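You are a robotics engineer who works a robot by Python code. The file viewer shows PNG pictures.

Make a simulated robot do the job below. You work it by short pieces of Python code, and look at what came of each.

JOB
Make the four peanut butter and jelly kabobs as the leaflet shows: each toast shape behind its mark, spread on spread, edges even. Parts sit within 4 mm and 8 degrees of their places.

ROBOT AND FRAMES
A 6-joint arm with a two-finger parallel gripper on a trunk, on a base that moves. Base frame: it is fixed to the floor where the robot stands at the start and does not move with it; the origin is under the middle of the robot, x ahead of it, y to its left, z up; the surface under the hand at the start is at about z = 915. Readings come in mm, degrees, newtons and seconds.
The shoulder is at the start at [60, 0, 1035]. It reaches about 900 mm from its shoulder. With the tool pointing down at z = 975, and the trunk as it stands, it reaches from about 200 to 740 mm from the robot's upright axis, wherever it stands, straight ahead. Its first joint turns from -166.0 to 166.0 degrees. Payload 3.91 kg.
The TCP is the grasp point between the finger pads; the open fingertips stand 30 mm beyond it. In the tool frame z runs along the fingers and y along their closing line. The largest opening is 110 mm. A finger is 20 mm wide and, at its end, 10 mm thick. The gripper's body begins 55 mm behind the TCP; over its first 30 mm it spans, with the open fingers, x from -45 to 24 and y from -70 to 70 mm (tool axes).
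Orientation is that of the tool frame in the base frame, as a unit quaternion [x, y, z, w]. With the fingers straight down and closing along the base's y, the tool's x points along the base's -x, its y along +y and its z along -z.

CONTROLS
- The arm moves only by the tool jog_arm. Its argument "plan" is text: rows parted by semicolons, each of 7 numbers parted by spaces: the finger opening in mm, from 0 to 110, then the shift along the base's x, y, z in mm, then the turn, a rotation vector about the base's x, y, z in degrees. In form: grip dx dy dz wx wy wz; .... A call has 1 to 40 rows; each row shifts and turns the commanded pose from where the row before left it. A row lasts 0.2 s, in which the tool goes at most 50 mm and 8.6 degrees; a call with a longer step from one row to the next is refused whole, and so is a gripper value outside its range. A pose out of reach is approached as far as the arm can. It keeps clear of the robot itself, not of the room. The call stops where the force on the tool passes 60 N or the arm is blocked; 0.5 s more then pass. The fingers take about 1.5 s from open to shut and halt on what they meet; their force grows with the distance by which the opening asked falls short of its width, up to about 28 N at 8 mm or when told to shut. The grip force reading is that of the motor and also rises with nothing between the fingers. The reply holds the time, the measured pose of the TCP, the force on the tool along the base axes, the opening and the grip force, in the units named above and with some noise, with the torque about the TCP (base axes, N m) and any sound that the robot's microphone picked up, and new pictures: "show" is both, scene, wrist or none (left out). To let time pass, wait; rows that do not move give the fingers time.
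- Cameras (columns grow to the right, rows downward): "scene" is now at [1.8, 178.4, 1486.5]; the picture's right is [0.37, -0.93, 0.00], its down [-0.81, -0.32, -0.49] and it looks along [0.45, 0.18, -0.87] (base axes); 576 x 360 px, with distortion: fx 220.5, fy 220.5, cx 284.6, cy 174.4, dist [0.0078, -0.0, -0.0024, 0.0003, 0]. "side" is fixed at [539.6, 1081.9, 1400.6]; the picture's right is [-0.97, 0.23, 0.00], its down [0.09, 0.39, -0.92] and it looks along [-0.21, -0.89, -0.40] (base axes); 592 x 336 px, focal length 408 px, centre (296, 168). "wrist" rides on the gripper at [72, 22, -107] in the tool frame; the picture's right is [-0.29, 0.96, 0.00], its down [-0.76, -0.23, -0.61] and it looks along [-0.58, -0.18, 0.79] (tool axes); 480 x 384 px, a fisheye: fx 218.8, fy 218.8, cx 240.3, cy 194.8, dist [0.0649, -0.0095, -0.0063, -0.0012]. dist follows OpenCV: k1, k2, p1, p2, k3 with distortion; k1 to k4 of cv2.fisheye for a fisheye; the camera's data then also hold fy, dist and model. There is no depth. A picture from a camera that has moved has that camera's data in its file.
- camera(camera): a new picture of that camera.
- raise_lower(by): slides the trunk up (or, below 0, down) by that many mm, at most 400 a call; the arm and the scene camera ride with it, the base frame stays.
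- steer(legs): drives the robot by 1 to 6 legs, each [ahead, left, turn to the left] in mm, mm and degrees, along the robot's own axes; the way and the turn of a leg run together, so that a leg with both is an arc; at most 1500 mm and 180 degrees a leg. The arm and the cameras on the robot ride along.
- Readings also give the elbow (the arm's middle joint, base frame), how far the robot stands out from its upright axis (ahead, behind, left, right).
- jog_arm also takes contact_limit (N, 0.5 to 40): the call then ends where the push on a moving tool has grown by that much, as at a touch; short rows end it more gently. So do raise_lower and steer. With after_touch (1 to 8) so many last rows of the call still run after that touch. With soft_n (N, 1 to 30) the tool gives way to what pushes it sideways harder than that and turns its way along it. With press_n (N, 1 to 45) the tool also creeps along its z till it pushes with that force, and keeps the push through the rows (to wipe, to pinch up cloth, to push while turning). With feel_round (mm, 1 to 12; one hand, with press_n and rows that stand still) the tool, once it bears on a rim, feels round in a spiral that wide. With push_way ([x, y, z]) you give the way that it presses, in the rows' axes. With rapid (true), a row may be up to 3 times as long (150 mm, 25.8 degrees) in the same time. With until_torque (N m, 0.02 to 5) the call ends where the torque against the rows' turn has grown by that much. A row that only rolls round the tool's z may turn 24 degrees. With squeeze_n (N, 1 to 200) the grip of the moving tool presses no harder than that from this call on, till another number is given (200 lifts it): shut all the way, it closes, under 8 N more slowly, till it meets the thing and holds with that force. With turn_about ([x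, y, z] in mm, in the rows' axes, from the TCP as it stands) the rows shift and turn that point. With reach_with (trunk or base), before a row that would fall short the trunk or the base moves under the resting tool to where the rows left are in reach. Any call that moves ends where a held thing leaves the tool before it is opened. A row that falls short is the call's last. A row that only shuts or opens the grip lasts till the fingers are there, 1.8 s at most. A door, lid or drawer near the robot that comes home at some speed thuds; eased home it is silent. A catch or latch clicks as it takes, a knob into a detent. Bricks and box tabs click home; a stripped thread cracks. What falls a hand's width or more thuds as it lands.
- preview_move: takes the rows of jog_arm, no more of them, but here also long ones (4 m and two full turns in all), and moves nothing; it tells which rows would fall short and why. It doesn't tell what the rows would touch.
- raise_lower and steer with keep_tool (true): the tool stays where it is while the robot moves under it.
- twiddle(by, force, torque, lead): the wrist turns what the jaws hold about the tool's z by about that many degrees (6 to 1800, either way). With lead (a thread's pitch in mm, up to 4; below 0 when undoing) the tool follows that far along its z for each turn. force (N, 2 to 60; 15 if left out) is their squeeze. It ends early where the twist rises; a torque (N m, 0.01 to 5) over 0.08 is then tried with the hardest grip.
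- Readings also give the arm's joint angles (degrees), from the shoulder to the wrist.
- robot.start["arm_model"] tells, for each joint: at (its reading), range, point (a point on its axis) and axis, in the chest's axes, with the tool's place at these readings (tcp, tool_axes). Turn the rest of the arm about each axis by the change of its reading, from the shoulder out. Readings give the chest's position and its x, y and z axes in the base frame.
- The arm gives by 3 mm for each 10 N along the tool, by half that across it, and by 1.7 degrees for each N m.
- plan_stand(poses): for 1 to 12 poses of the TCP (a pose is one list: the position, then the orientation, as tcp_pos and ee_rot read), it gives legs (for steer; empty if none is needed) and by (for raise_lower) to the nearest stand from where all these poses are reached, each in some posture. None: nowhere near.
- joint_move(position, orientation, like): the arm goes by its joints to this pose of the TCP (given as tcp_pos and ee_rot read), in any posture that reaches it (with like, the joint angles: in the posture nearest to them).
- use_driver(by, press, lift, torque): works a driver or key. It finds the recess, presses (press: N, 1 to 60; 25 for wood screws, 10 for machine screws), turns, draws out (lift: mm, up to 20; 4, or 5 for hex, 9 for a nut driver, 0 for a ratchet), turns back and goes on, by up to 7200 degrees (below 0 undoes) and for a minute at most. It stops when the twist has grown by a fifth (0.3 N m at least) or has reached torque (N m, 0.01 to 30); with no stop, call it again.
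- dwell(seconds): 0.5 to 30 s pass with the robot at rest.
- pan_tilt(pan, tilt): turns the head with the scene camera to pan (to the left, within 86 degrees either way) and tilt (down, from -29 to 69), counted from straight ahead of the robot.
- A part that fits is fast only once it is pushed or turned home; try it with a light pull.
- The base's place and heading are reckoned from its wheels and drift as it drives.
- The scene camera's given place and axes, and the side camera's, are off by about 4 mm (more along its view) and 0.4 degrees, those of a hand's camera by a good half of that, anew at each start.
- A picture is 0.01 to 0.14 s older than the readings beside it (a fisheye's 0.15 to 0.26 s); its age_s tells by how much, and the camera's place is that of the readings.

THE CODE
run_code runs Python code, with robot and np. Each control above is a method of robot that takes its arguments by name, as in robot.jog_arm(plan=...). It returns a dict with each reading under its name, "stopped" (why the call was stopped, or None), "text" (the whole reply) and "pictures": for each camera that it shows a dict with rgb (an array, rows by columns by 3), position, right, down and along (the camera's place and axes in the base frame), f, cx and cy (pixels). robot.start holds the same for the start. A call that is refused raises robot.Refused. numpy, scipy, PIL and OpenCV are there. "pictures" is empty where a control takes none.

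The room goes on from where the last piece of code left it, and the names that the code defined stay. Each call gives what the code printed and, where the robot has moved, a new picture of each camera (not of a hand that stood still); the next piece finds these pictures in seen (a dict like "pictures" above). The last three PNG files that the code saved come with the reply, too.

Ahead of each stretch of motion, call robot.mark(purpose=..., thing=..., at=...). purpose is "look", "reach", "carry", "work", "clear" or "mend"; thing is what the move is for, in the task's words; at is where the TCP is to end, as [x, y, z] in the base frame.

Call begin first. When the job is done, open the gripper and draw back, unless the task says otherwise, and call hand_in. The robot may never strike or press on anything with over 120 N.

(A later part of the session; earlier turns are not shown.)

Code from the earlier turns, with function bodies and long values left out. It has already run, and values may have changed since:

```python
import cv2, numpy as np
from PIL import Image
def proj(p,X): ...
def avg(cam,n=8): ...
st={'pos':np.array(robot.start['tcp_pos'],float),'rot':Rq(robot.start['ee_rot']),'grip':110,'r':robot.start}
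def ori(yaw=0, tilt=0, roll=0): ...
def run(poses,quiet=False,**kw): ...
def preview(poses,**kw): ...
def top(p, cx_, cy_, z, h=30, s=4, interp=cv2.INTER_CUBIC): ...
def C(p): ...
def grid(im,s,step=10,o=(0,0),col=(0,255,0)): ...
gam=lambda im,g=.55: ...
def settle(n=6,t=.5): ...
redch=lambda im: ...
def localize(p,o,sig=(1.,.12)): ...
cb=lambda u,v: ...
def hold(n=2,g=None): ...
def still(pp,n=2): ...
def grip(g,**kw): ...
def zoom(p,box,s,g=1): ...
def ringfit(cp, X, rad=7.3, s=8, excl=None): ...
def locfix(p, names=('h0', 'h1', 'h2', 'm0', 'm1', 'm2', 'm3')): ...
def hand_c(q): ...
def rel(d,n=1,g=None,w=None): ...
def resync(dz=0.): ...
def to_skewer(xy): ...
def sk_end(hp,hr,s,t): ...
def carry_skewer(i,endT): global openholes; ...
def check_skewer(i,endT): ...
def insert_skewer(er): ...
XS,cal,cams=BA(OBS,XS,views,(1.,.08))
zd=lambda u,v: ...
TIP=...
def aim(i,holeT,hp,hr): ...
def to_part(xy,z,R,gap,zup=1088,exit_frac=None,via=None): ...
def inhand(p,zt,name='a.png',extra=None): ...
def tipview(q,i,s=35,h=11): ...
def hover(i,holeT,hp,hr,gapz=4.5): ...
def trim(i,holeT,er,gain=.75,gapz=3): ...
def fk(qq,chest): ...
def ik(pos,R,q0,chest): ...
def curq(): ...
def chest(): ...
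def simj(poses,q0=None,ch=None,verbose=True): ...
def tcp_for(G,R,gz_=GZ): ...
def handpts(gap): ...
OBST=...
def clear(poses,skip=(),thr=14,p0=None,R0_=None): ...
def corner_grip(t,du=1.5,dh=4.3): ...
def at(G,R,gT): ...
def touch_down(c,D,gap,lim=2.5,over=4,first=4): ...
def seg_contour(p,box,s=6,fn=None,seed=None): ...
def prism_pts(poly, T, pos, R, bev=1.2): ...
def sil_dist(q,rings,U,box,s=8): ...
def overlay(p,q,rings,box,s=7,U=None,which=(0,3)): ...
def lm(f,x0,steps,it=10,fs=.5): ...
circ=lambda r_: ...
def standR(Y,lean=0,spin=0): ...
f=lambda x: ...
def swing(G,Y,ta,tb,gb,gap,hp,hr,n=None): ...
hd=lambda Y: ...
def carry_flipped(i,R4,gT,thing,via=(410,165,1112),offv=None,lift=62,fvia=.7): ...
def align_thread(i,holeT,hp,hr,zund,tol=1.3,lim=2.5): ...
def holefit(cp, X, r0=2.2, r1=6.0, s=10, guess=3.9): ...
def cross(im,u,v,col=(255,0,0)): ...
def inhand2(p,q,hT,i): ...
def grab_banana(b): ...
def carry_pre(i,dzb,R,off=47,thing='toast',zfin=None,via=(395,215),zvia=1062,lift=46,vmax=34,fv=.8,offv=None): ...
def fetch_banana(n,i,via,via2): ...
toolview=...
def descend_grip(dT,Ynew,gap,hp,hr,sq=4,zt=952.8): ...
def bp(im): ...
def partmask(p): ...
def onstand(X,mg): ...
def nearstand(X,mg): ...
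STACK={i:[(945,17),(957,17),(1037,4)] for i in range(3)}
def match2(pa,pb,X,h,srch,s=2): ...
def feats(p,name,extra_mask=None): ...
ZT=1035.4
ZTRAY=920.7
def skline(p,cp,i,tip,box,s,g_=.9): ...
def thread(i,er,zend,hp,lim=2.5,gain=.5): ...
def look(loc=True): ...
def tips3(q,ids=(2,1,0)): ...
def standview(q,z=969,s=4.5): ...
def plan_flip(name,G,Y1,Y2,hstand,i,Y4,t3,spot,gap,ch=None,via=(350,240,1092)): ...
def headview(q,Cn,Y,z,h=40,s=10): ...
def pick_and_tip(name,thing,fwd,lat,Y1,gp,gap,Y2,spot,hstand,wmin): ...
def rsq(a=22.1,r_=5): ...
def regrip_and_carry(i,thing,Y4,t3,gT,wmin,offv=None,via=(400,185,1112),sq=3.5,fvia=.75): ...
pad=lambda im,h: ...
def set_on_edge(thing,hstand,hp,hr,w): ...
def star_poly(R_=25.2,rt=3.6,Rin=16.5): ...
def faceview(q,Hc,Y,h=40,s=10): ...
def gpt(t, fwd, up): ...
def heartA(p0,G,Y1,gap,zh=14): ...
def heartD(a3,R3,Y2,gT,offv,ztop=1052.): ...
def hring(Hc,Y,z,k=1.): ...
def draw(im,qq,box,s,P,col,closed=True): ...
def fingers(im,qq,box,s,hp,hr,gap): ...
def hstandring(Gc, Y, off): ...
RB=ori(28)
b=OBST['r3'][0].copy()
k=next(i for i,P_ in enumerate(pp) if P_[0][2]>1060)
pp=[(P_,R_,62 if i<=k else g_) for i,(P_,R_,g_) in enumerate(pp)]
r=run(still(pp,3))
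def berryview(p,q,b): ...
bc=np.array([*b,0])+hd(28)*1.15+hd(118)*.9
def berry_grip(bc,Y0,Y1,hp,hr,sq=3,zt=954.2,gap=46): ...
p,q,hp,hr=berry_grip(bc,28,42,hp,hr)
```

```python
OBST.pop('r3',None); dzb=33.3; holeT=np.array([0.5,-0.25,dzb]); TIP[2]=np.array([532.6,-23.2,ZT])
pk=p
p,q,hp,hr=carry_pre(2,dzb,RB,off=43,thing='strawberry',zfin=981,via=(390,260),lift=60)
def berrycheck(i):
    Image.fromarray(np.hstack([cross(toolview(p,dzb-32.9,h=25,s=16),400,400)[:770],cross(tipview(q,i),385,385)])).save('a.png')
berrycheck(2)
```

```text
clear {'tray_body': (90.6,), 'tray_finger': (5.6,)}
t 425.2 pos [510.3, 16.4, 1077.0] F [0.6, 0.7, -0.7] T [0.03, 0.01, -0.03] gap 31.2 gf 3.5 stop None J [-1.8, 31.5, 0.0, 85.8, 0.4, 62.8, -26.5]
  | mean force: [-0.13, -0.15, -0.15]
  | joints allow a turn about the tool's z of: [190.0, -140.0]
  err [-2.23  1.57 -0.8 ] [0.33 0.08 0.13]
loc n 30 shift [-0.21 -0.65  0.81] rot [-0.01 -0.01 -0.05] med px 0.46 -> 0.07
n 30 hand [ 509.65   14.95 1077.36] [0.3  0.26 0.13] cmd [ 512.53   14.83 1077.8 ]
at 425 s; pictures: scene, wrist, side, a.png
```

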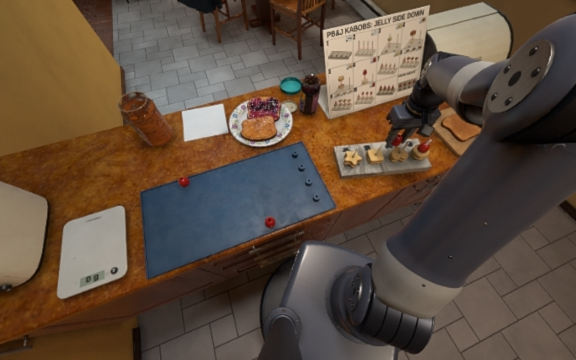

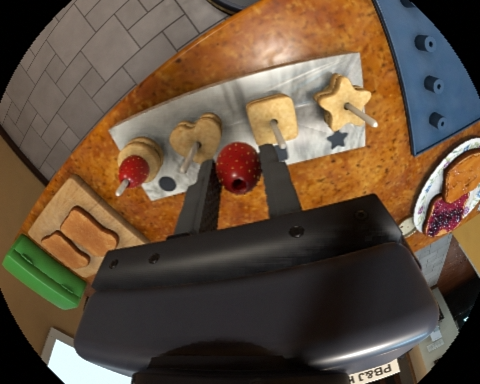

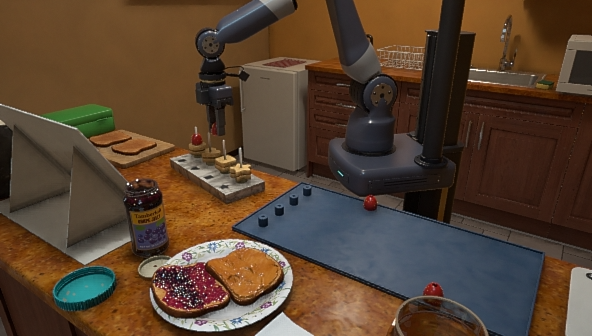

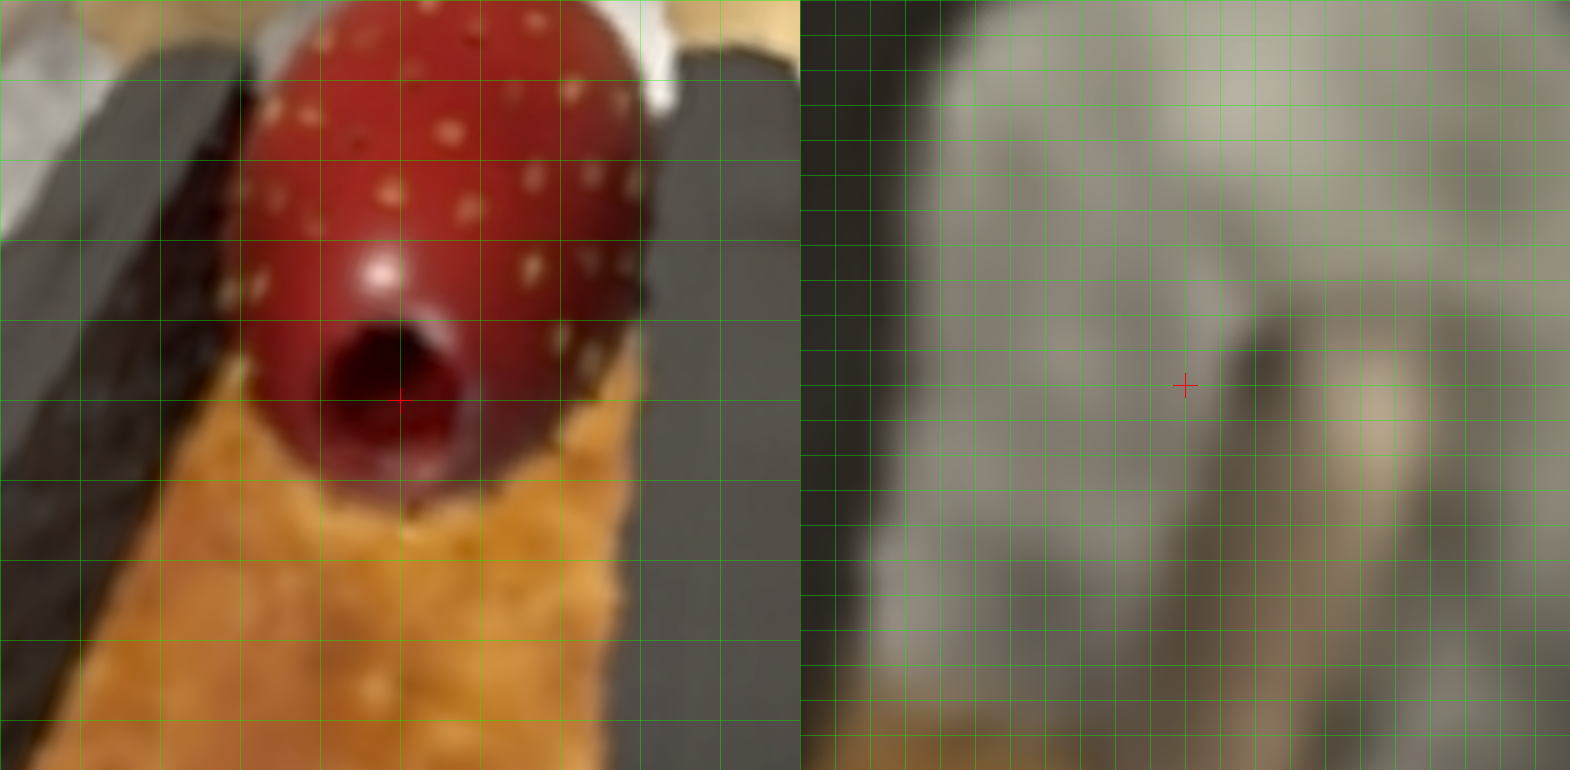

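```python
sp=avg('side',8); qs=C(sp)
ims=[cross(grid(gam(top(q,*XS['h%d'%i][:2],ZT,12,16),.9),16,2,(0,0)),192,192) for i in (0,1,2,3)]
box=(180,115,260,190); s=10; im=zoom(sp,box,s,.7).copy()
for i in range(4): draw(im,qs,box,s,[[*XS['h%d'%i][:2],z] for z in(981,ZT)],(0,255,0),False)
sv=gam(standview(q,981.5),.8)
W=1536
A=np.hstack(ims); B=np.hstack([im,np.zeros((750,W-800,3),np.uint8)]); Cc=np.hstack([sv,np.zeros((sv.shape[0],W-sv.shape[1],3),np.uint8)])
Image.fromarray(np.vstack([A,Cc])).save('a.png'); Image.fromarray(im).save('b.png')
```

```text
at 425 s; pictures: a.png, b.png
```

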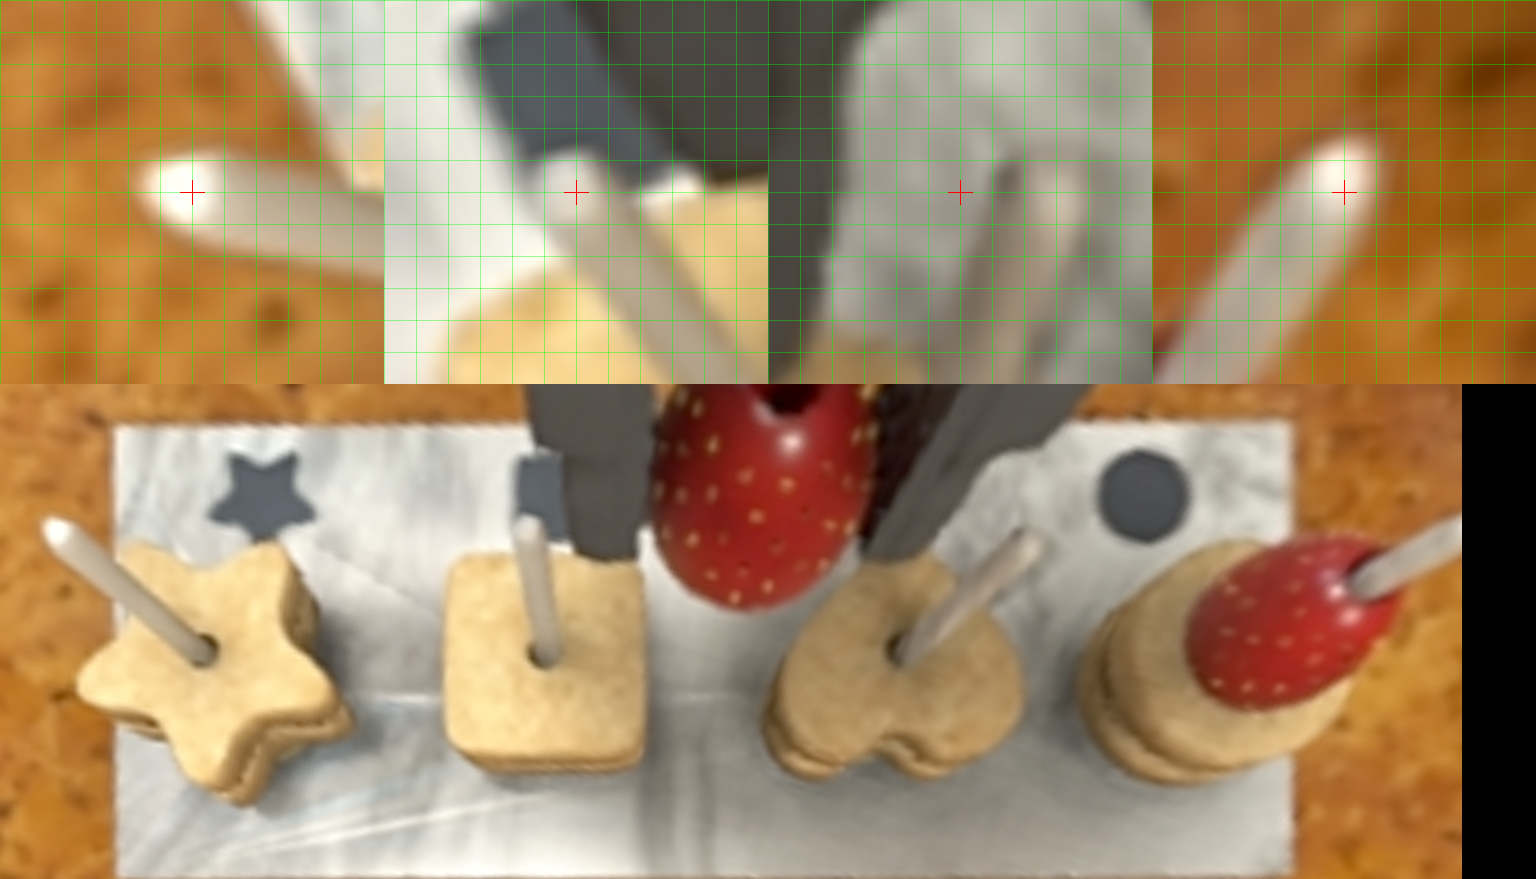

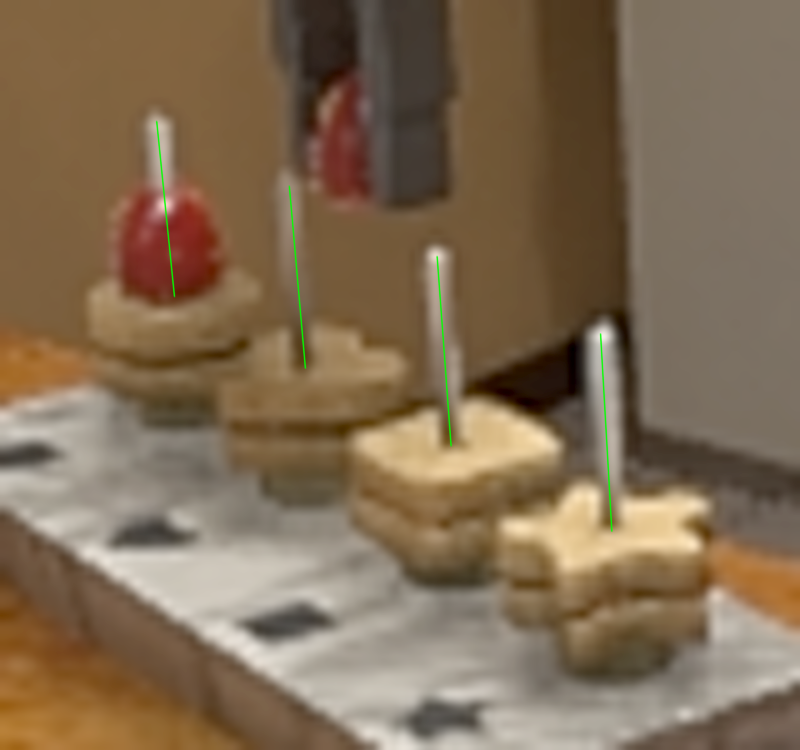

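```python
TIP[2]=np.array([531.7,-27.4,ZT]); holeT=np.array([0.6,-0.3,dzb])
p,q,hp,hr,ok=align_thread(2,holeT,hp,hr,980.5); print(ok)
def seatview(i):
    sp=avg('side',6); qs=C(sp); u=proj(qs,np.array([[*XS['h%d'%i][:2],995]]))[0].round().astype(int)
    box=(u[0]-28,u[1]-28,u[0]+28,u[1]+28); s=14; im=zoom(sp,box,s,.7).copy(); draw(im,qs,box,s,[[*XS['h%d'%i][:2],z] for z in(1020,ZT)],(0,255,0),False)
    Image.fromarray(np.hstack([cv2.resize(zoom(p,(180,120,300,240),7,.8),(784,784)),im,cv2.resize(cross(grid(gam(top(q,*XS['h%d'%i][:2],ZT,12,16),.9),16,2,(0,0)),192,192),(784,784))[:,200:584]])).save('a.png')
seatview(2)
```

```text
tip - hole [ 22.59 -41.98  -8.66]
loc n 38 shift [-0.3   1.11  0.44] rot [-0.01 -0.04 -0.06] med px 0.49 -> 0.06
n 38 hand [ 532.78  -26.86 1072.68] [0.3  0.35 0.15] cmd [ 535.12  -27.15 1073.64]
tip - hole [-0.49 -0.17 -3.98]
t 430.6 pos [534.6, -21.6, 1016.6] F [-0.4, -0.4, -0.3] T [-0.02, 0.0, -0.01] gap 31.2 gf 3.2 stop stopped in row 16: the force on the tool changed by as much as was asked; the commanded pose now lies on the row's line, as far along as the tool got J [2.8, 40.4, 0.0, 83.5, 0.4, 56.3, -31.1]
  | joints allow a turn about the tool's z of: [200.0, -140.0]
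  | stopped in row 16: the force on the tool changed by as much as was asked; the commanded pose now lies on the row's line, as far along as the tool got
  err [0. 0. 0.] [0. 0. 0.]
loc n 18 shift [-0.34 -0.45  0.19] rot [-0.02  0.05 -0.04] med px 0.32 -> 0.08
n 18 hand [ 534.63  -21.2  1015.89] [0.31 0.3  0.16] cmd [ 535.47  -22.31 1016.6 ]
underside at [534.07 -21.57 982.59] wanted z 980.5
True
at 431 s; pictures: scene, wrist, side, a.png
```

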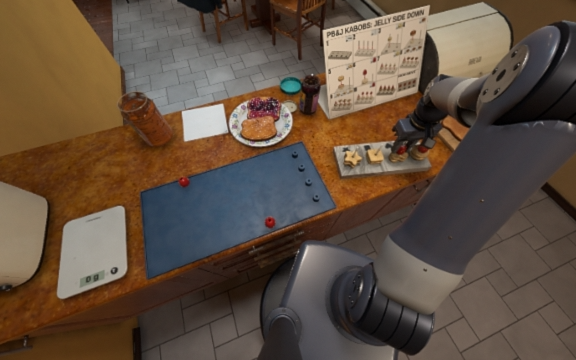

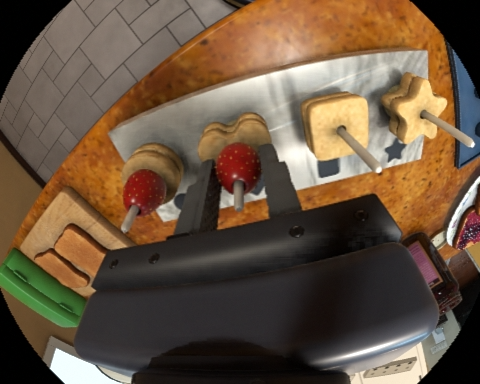

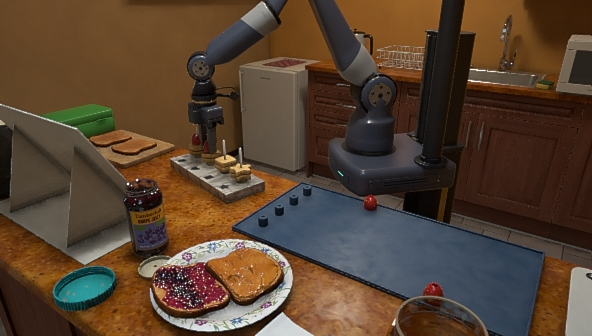

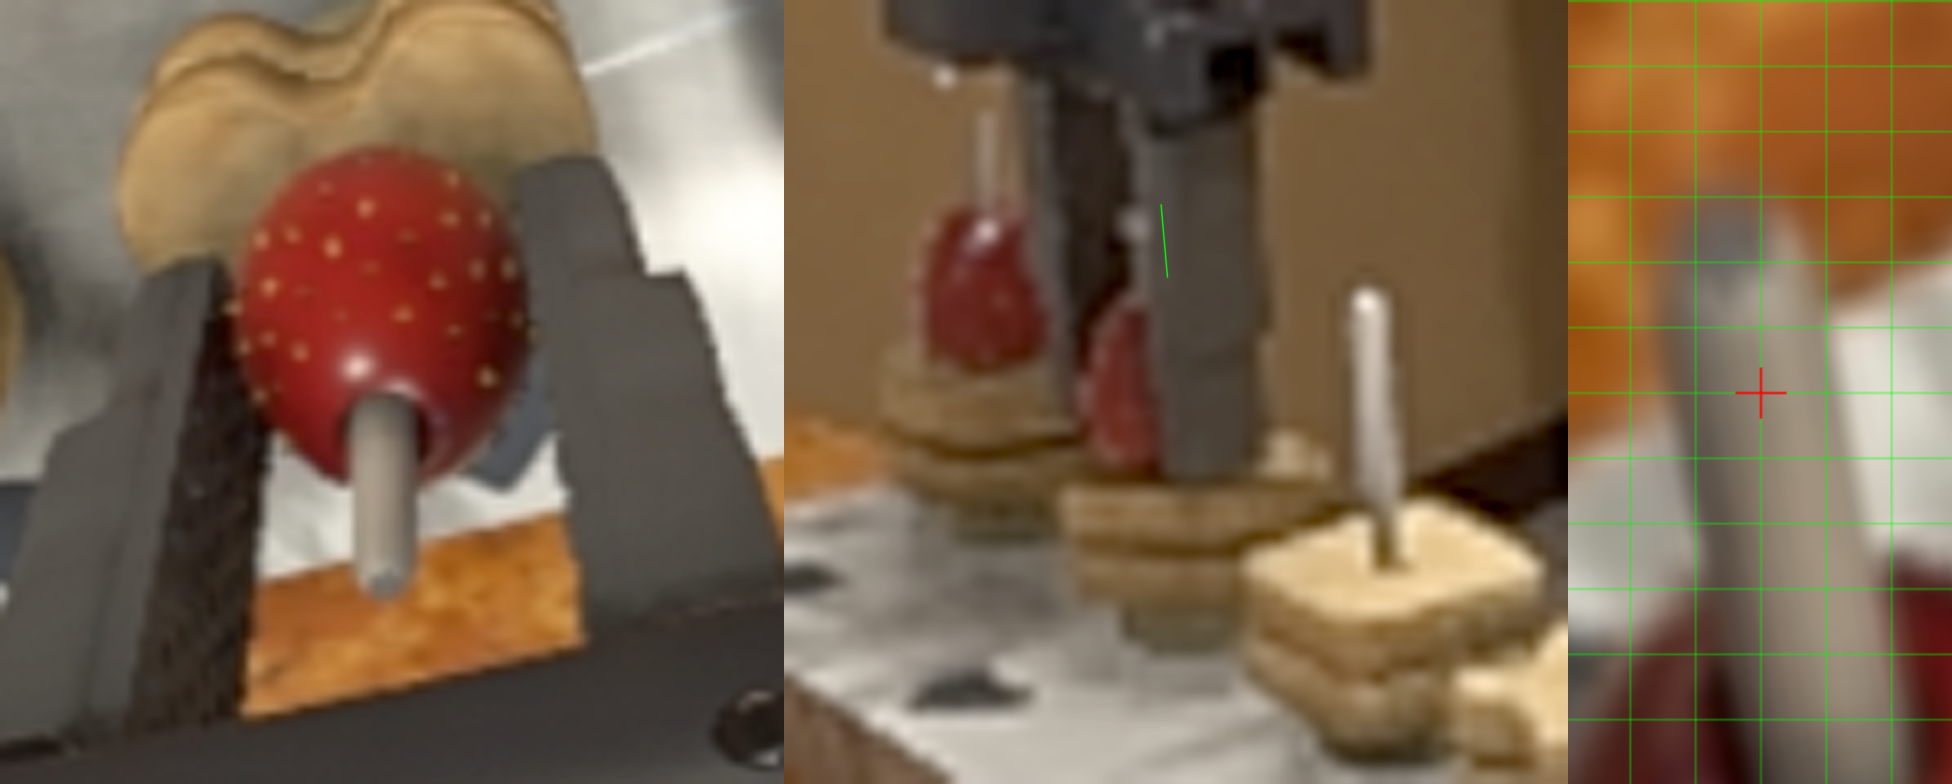

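```python
run(still(rel([-1.9,-0.6,0.2],2),1),quiet=True)
robot.mark(purpose='clear',thing='strawberry',at=(st['pos']+[0,0,70]).tolist())
run(hold(1,35)+hold(3,48))
p,q,hp,hr=look(); seatview(2)
OBST['berry2']=(XS['h2'][:2].copy(),17,1015); STACK[2]=[(945,17),(957,30),(982,30),(1015,17),(1037,4)]
```

```text
t 432.5 pos [532.7, -20.2, 1015.9] F [-0.3, -0.8, 0.3] T [-0.03, 0.02, 0.0] gap 48.1 gf 0.1 stop None J [2.8, 40.2, 0.0, 83.9, 0.3, 56.2, -31.1]
  | mean force: [-0.09, -0.21, 0.21]
  | joints allow a turn about the tool's z of: [200.0, -140.0]
  err [-0.87  2.71 -0.9 ] [0.31 0.19 0.13]
loc n 16 shift [-0.23  0.09  0.1 ] rot [ 0.02 -0.05  0.01] med px 0.21 -> 0.06
n 16 hand [ 532.75  -21.11 1016.36] [0.28 0.4  0.16] cmd [ 533.57  -22.91 1016.8 ]
at 433 s; pictures: scene, wrist, side, a.png
```

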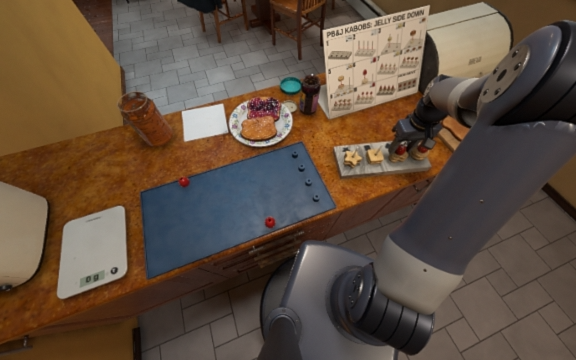

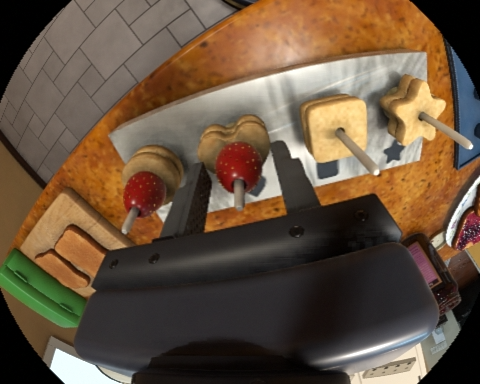

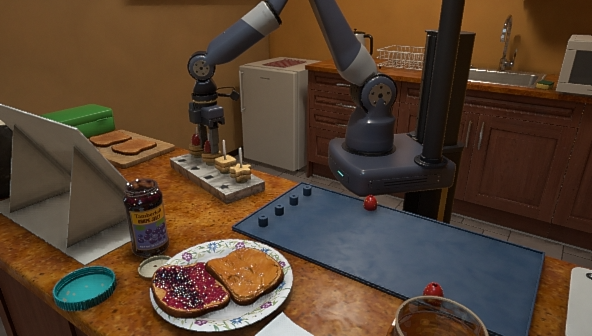

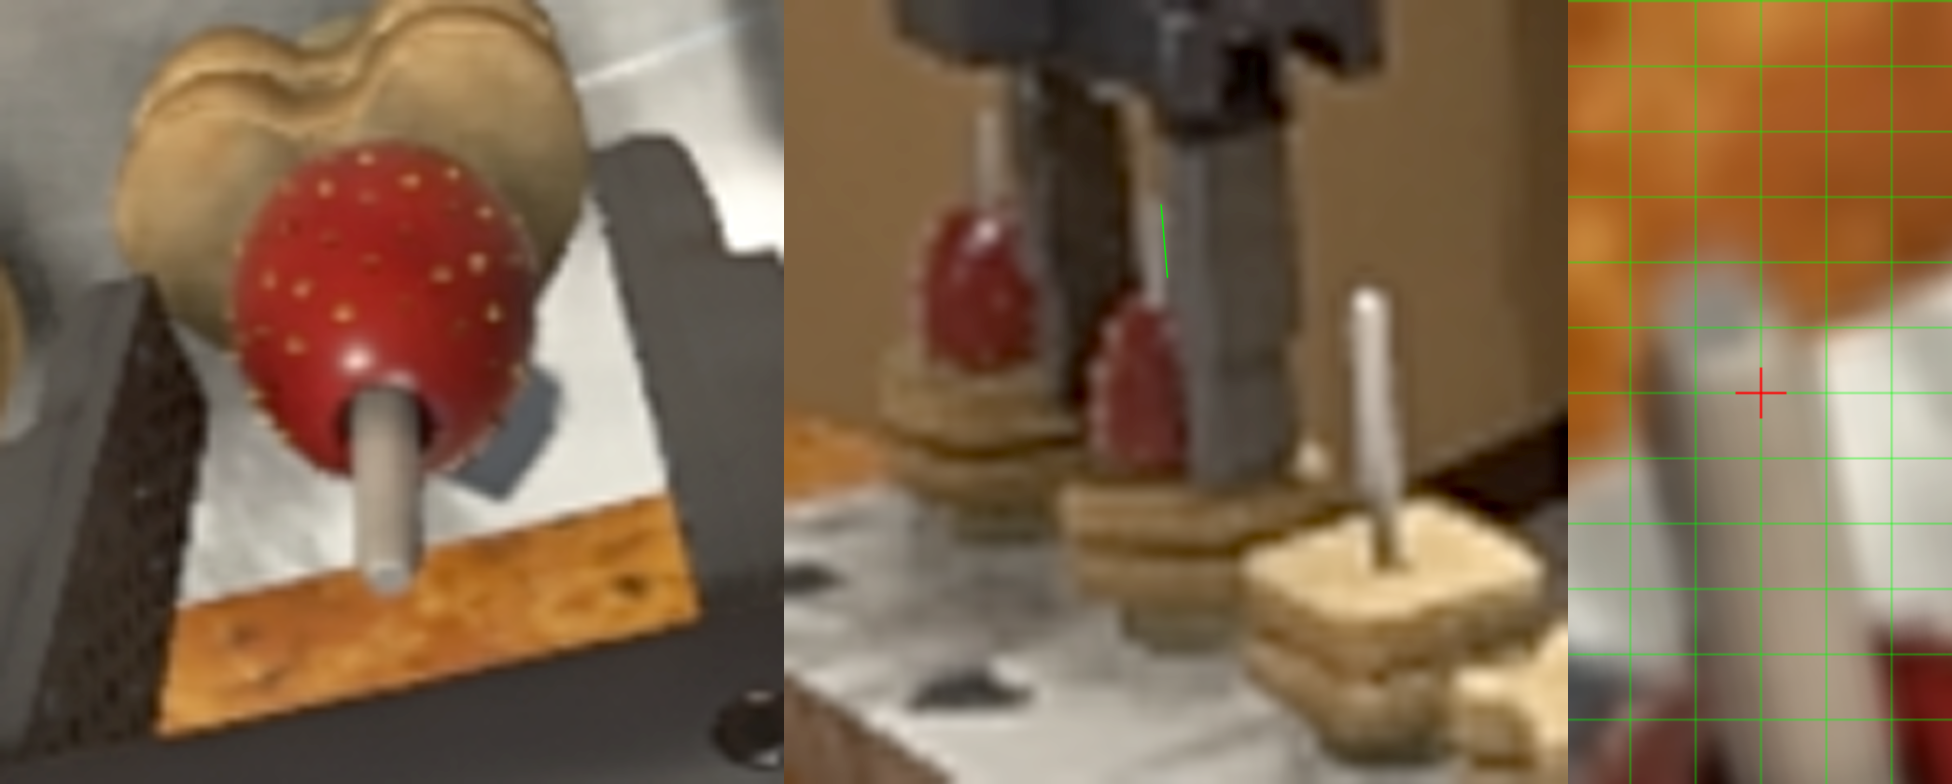

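```python
b=OBST['r4'][0].copy()
pp=to_part(b,954.2+32,ori(42),46,zup=1086,via=(400,240,1090)); simj(pp); clear(pp,skip=('r4',),thr=20); r=preview(pp)
assert 'every row' in r['text']
robot.mark(purpose='reach',thing='strawberry',at=[b[0],b[1],954.2])
r=run(still(pp,3))
p,q,hp,hr=look()
Image.fromarray(np.hstack([cross(headview(q,b,42,953.6,h=30,s=14),420,420),cross(headview(q,b,42,921,h=60,s=7),420,420)])).save('a.png'); print(hp[:2]-b)
```

```text
end [-78.  63.  46.  -0.  71.  36.] min [-78.  25.  44.  -0.  56. -31.] max [ 3. 63. 92.  0. 76. 36.] maxstep [6. 5. 8. 0. 6. 5.] 
 clear {'sk2': (17.4, 'finger'), 'st2': (9.9, 'finger'), 'st3': (16.2, 'finger'), 'berry2': (7.7, 'finger'), 'tray_body': (120.5,)}
every row is in reach
t 438.3 pos [191.9, 605.6, 986.4] F [-0.7, -0.4, 0.6] T [-0.01, -0.01, -0.01] gap 47.1 gf 0.0 stop None J [-77.5, 62.6, 0.0, 46.6, 0.5, 70.9, 35.5]
  | mean force: [-0.19, 0.18, -0.46]
  | joints allow a turn about the tool's z of: [130.0, -200.0]
  err [-0.73  2.14  0.2 ] [-0.06  0.47 -0.06]
n 0 hand [192.23 604.26 986.23] [-0.06  0.46 -0.05] cmd [192.63 603.46 986.2 ]
[-0.4  0.8]
at 438 s; pictures: scene, wrist, side, a.png
```

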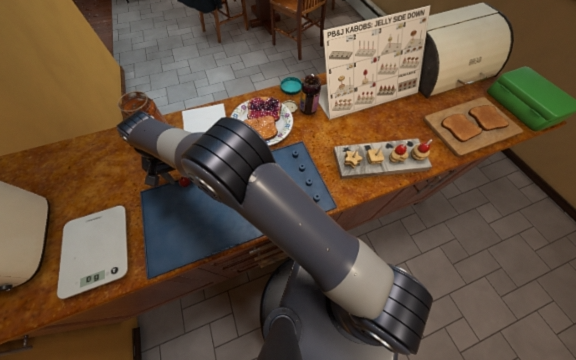

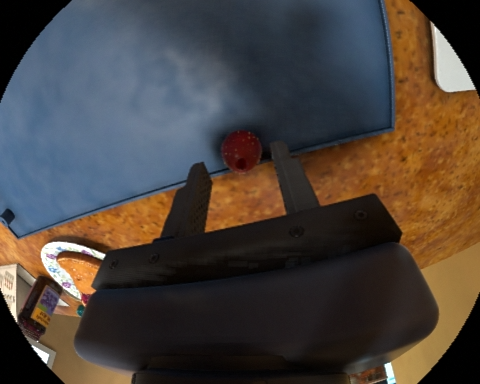

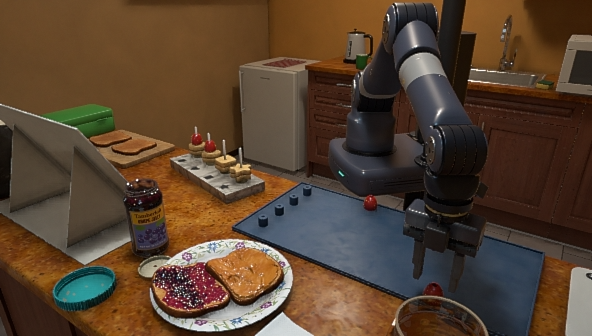

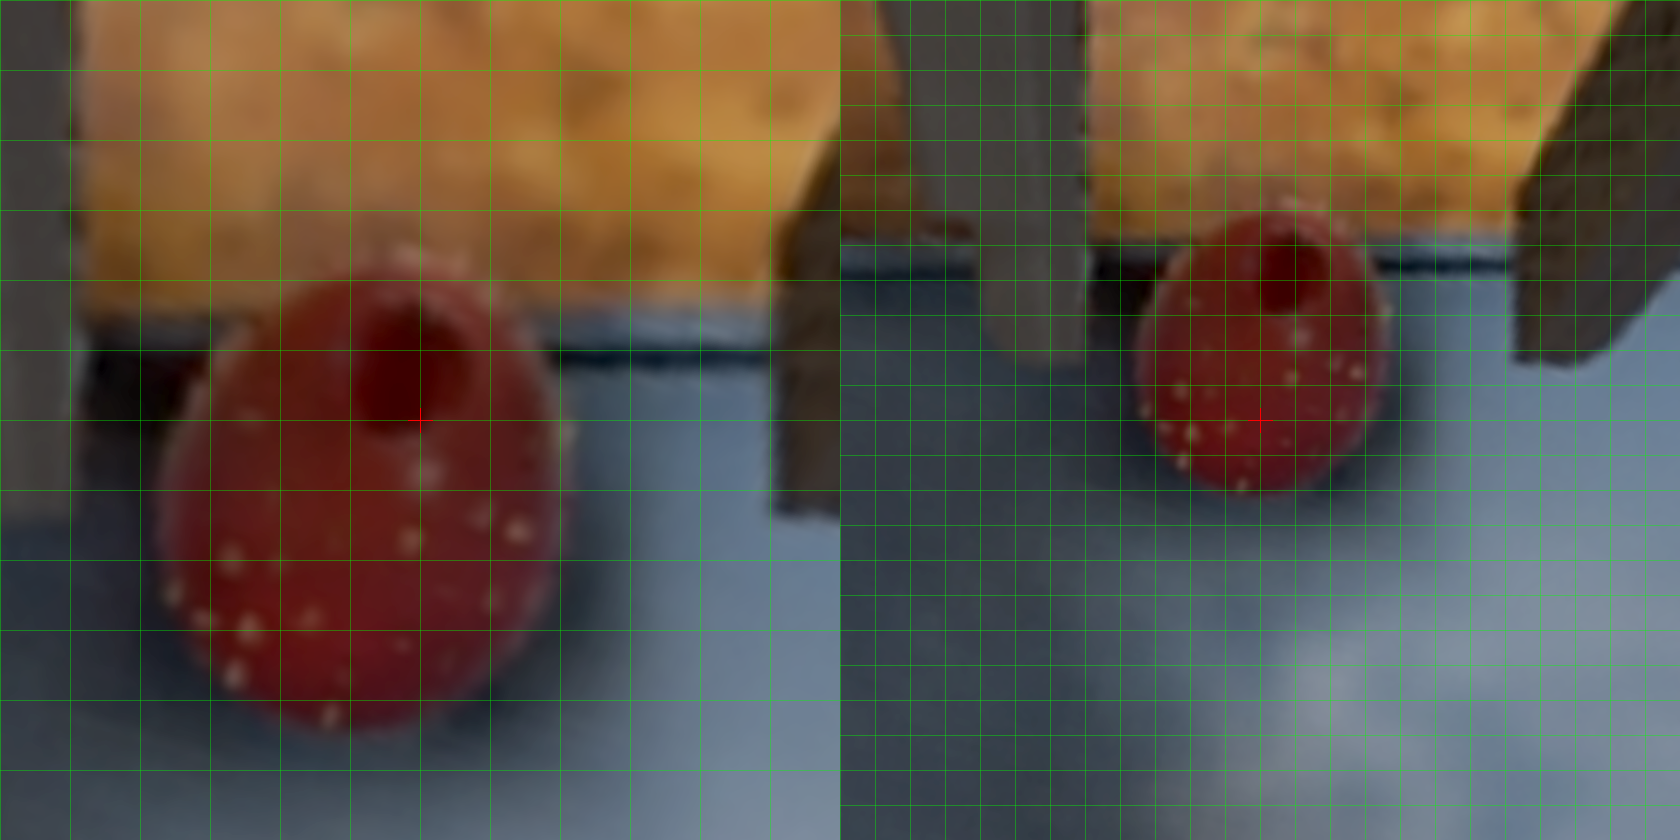

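```python
bc=np.array([*b,0])+hd(42)*3.3+hd(132)*.7
p,q,hp,hr=berry_grip(bc,42,42,hp,hr)
```

```text
shift [ 2.53  1.95 -0.  ] down 32.03497923384441
t 441.4 pos [194.8, 607.7, 952.5] F [-1.6, 0.5, 1.8] T [0.0, 0.01, 0.0] gap 32.3 gf 2.3 stop None J [-77.4, 65.9, 0.0, 45.9, 0.5, 68.4, 35.2]
  | mean force: [-0.55, 0.17, 0.6]
  | joints allow a turn about the tool's z of: [130.0, -200.0]
  err [-0.36  2.3  -1.67] [-0.16  0.43 -0.06]
n 0 hand [194.94 607.53 953.59] [-0.21  0.57 -0.02] cmd [195.16 605.4  954.17]
top in tool (model) [ 1.14 -0.78  0.  ] bottom dz 32.89208706966485
at 441 s; pictures: scene, wrist, side, a.png
```

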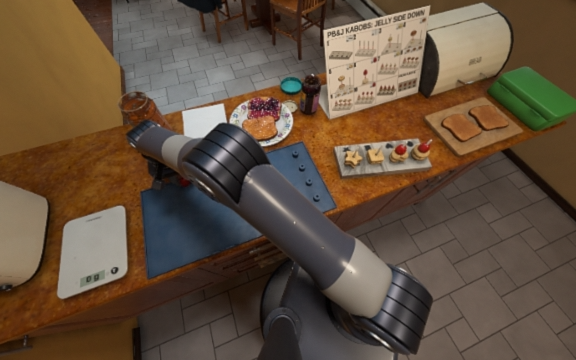

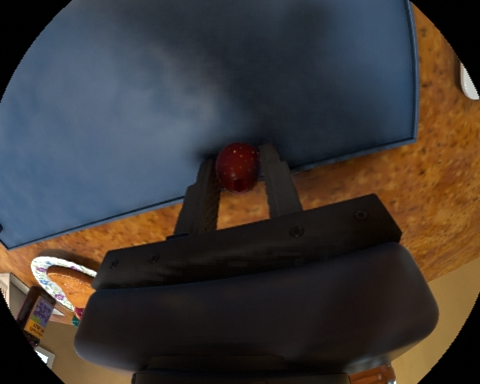

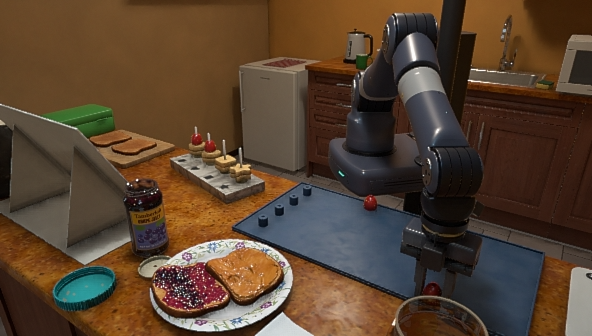

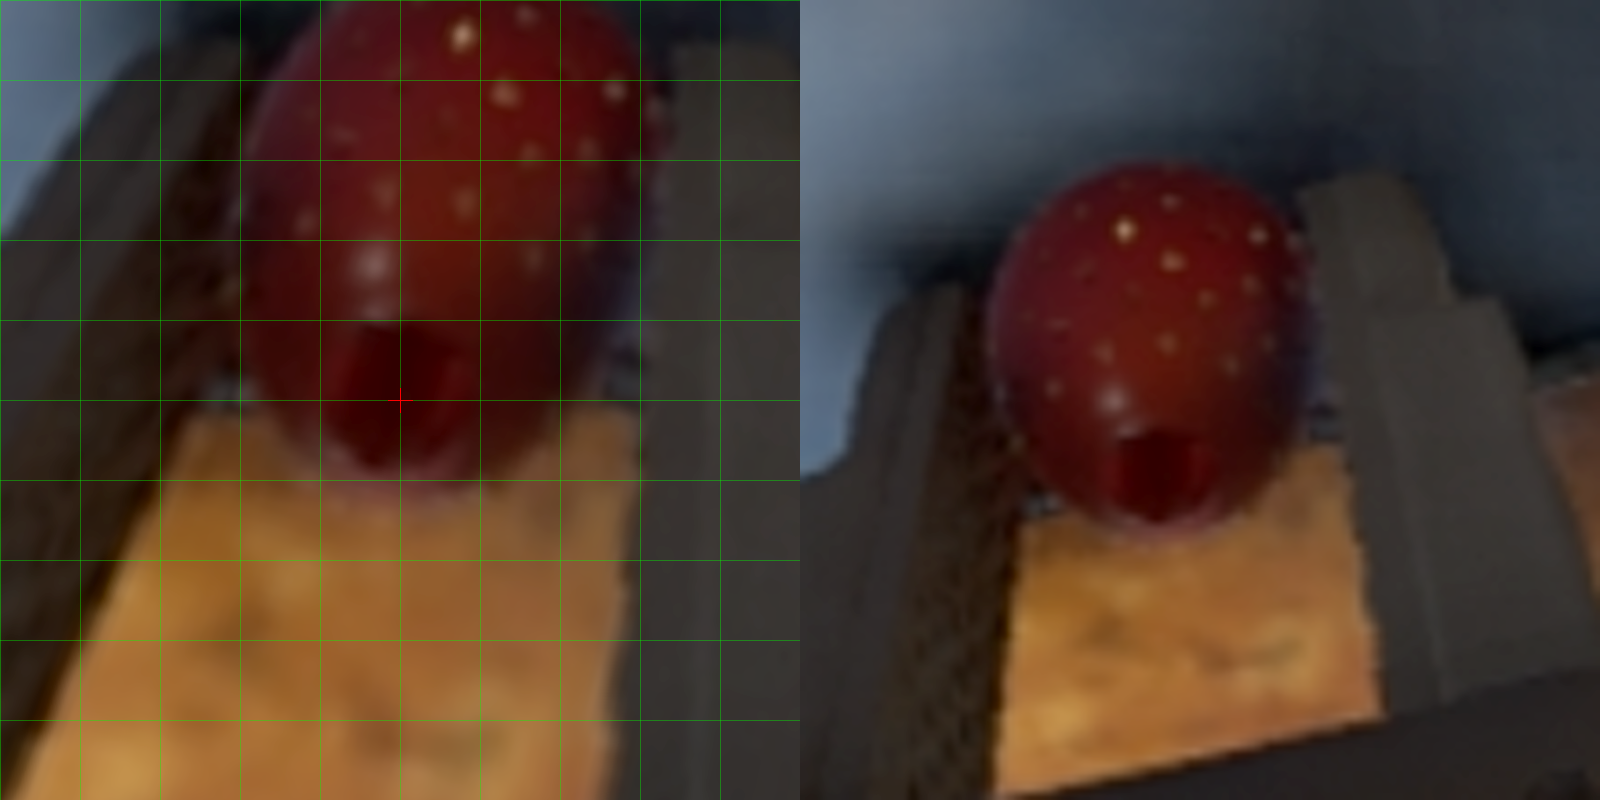

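```python
OBST.pop('r4',None); dzb=33.1; holeT=np.array([0.5,-0.3,dzb])
p,q,hp,hr=carry_pre(1,dzb,RB,off=43,thing='strawberry',zfin=981,via=(360,300),lift=60)
berrycheck(1)
```

```text
clear {'tray_body': (89.7,), 'tray_finger': (4.7,)}
t 447.0 pos [475.1, 85.8, 1078.0] F [0.6, 0.1, -0.4] T [0.01, 0.0, 0.0] gap 32.0 gf 2.8 stop None J [-11.3, 28.0, 0.0, 91.0, 0.3, 61.3, -16.6]
  | mean force: [-0.1, -0.19, -0.08]
  | joints allow a turn about the tool's z of: [190.0, -150.0]
  err [-0.94  2.34  0.4 ] [ 0.14  0.39 -0.23]
loc n 24 shift [0.68 0.42 0.25] rot [-0.05  0.01 -0.06] med px 0.75 -> 0.07
n 24 hand [ 475.64   85.18 1079.2 ] [ 0.12  0.46 -0.19] cmd [ 476.04   83.46 1077.6 ]
at 447 s; pictures: scene, wrist, side, a.png
```

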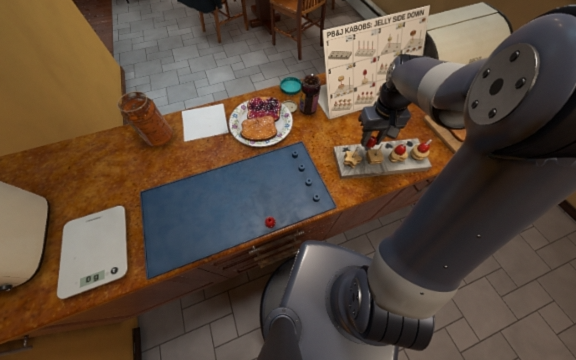

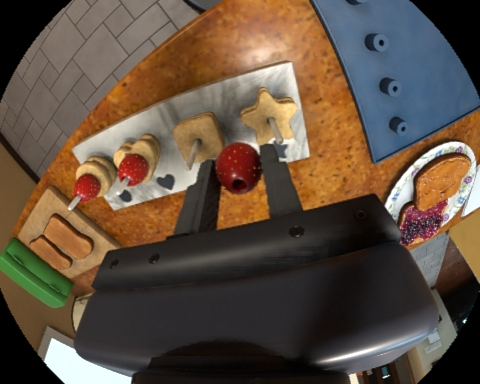

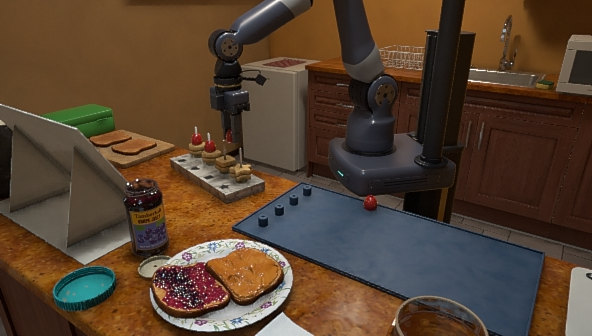

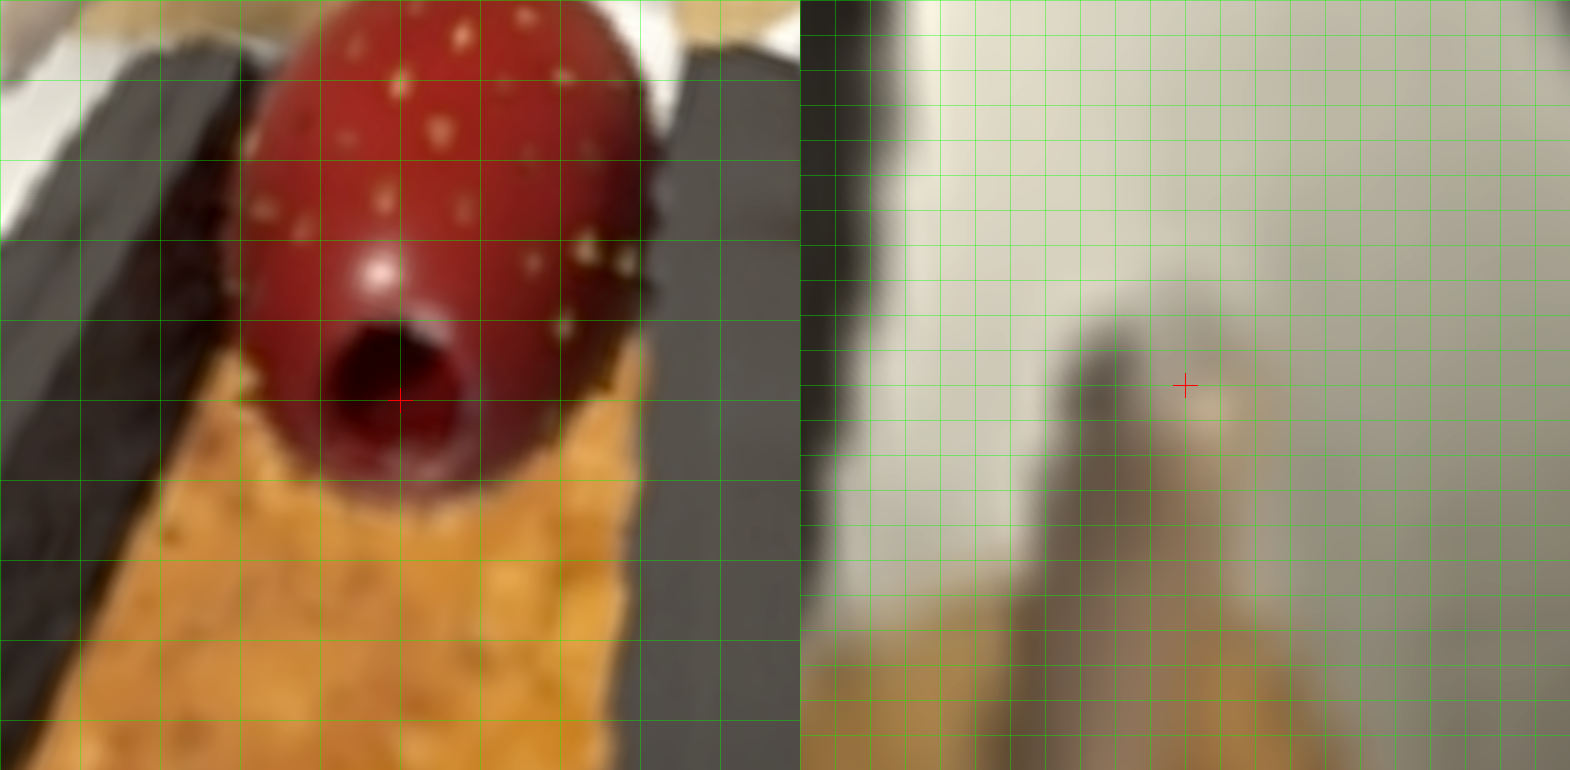

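```python
TIP[1]=np.array([496.0,45.8,ZT]); holeT=np.array([0.4,-0.3,dzb])
p,q,hp,hr,ok=align_thread(1,holeT,hp,hr,980.5); print(ok)
seatview(1)
```

```text
tip - hole [ 20.84 -38.99 -10.7 ]
loc n 24 shift [-0.13  0.19 -0.15] rot [-0.   -0.03  0.05] med px 0.22 -> 0.07
n 24 hand [ 496.24   45.29 1071.81] [ 0.14  0.46 -0.18] cmd [ 496.88   44.46 1071.4 ]
tip - hole [ 0.24  0.88 -3.31]
t 452.8 pos [494.9, 46.1, 1016.1] F [-0.3, 0.1, -0.7] T [0.0, 0.02, -0.03] gap 32.0 gf 2.3 stop stopped in row 16: the force on the tool changed by as much as was asked; the commanded pose now lies on the row's line, as far along as the tool got J [-5.9, 35.9, 0.0, 91.5, 0.3, 52.9, -22.0]
  | joints allow a turn about the tool's z of: [190.0, -150.0]
  | stopped in row 16: the force on the tool changed by as much as was asked; the commanded pose now lies on the row's line, as far along as the tool got
  err [0. 0. 0.] [0. 0. 0.]
loc n 13 shift [-1.02 -0.43  1.48] rot [ 0.1   0.01 -0.05] med px 1.57 -> 0.11
n 13 hand [ 494.88   46.32 1016.06] [ 0.17  0.6  -0.18] cmd [ 497.    44.9 1016.1]
underside at [494.32  45.97 982.97] wanted z 980.5
True
at 453 s; pictures: scene, wrist, side, a.png
```

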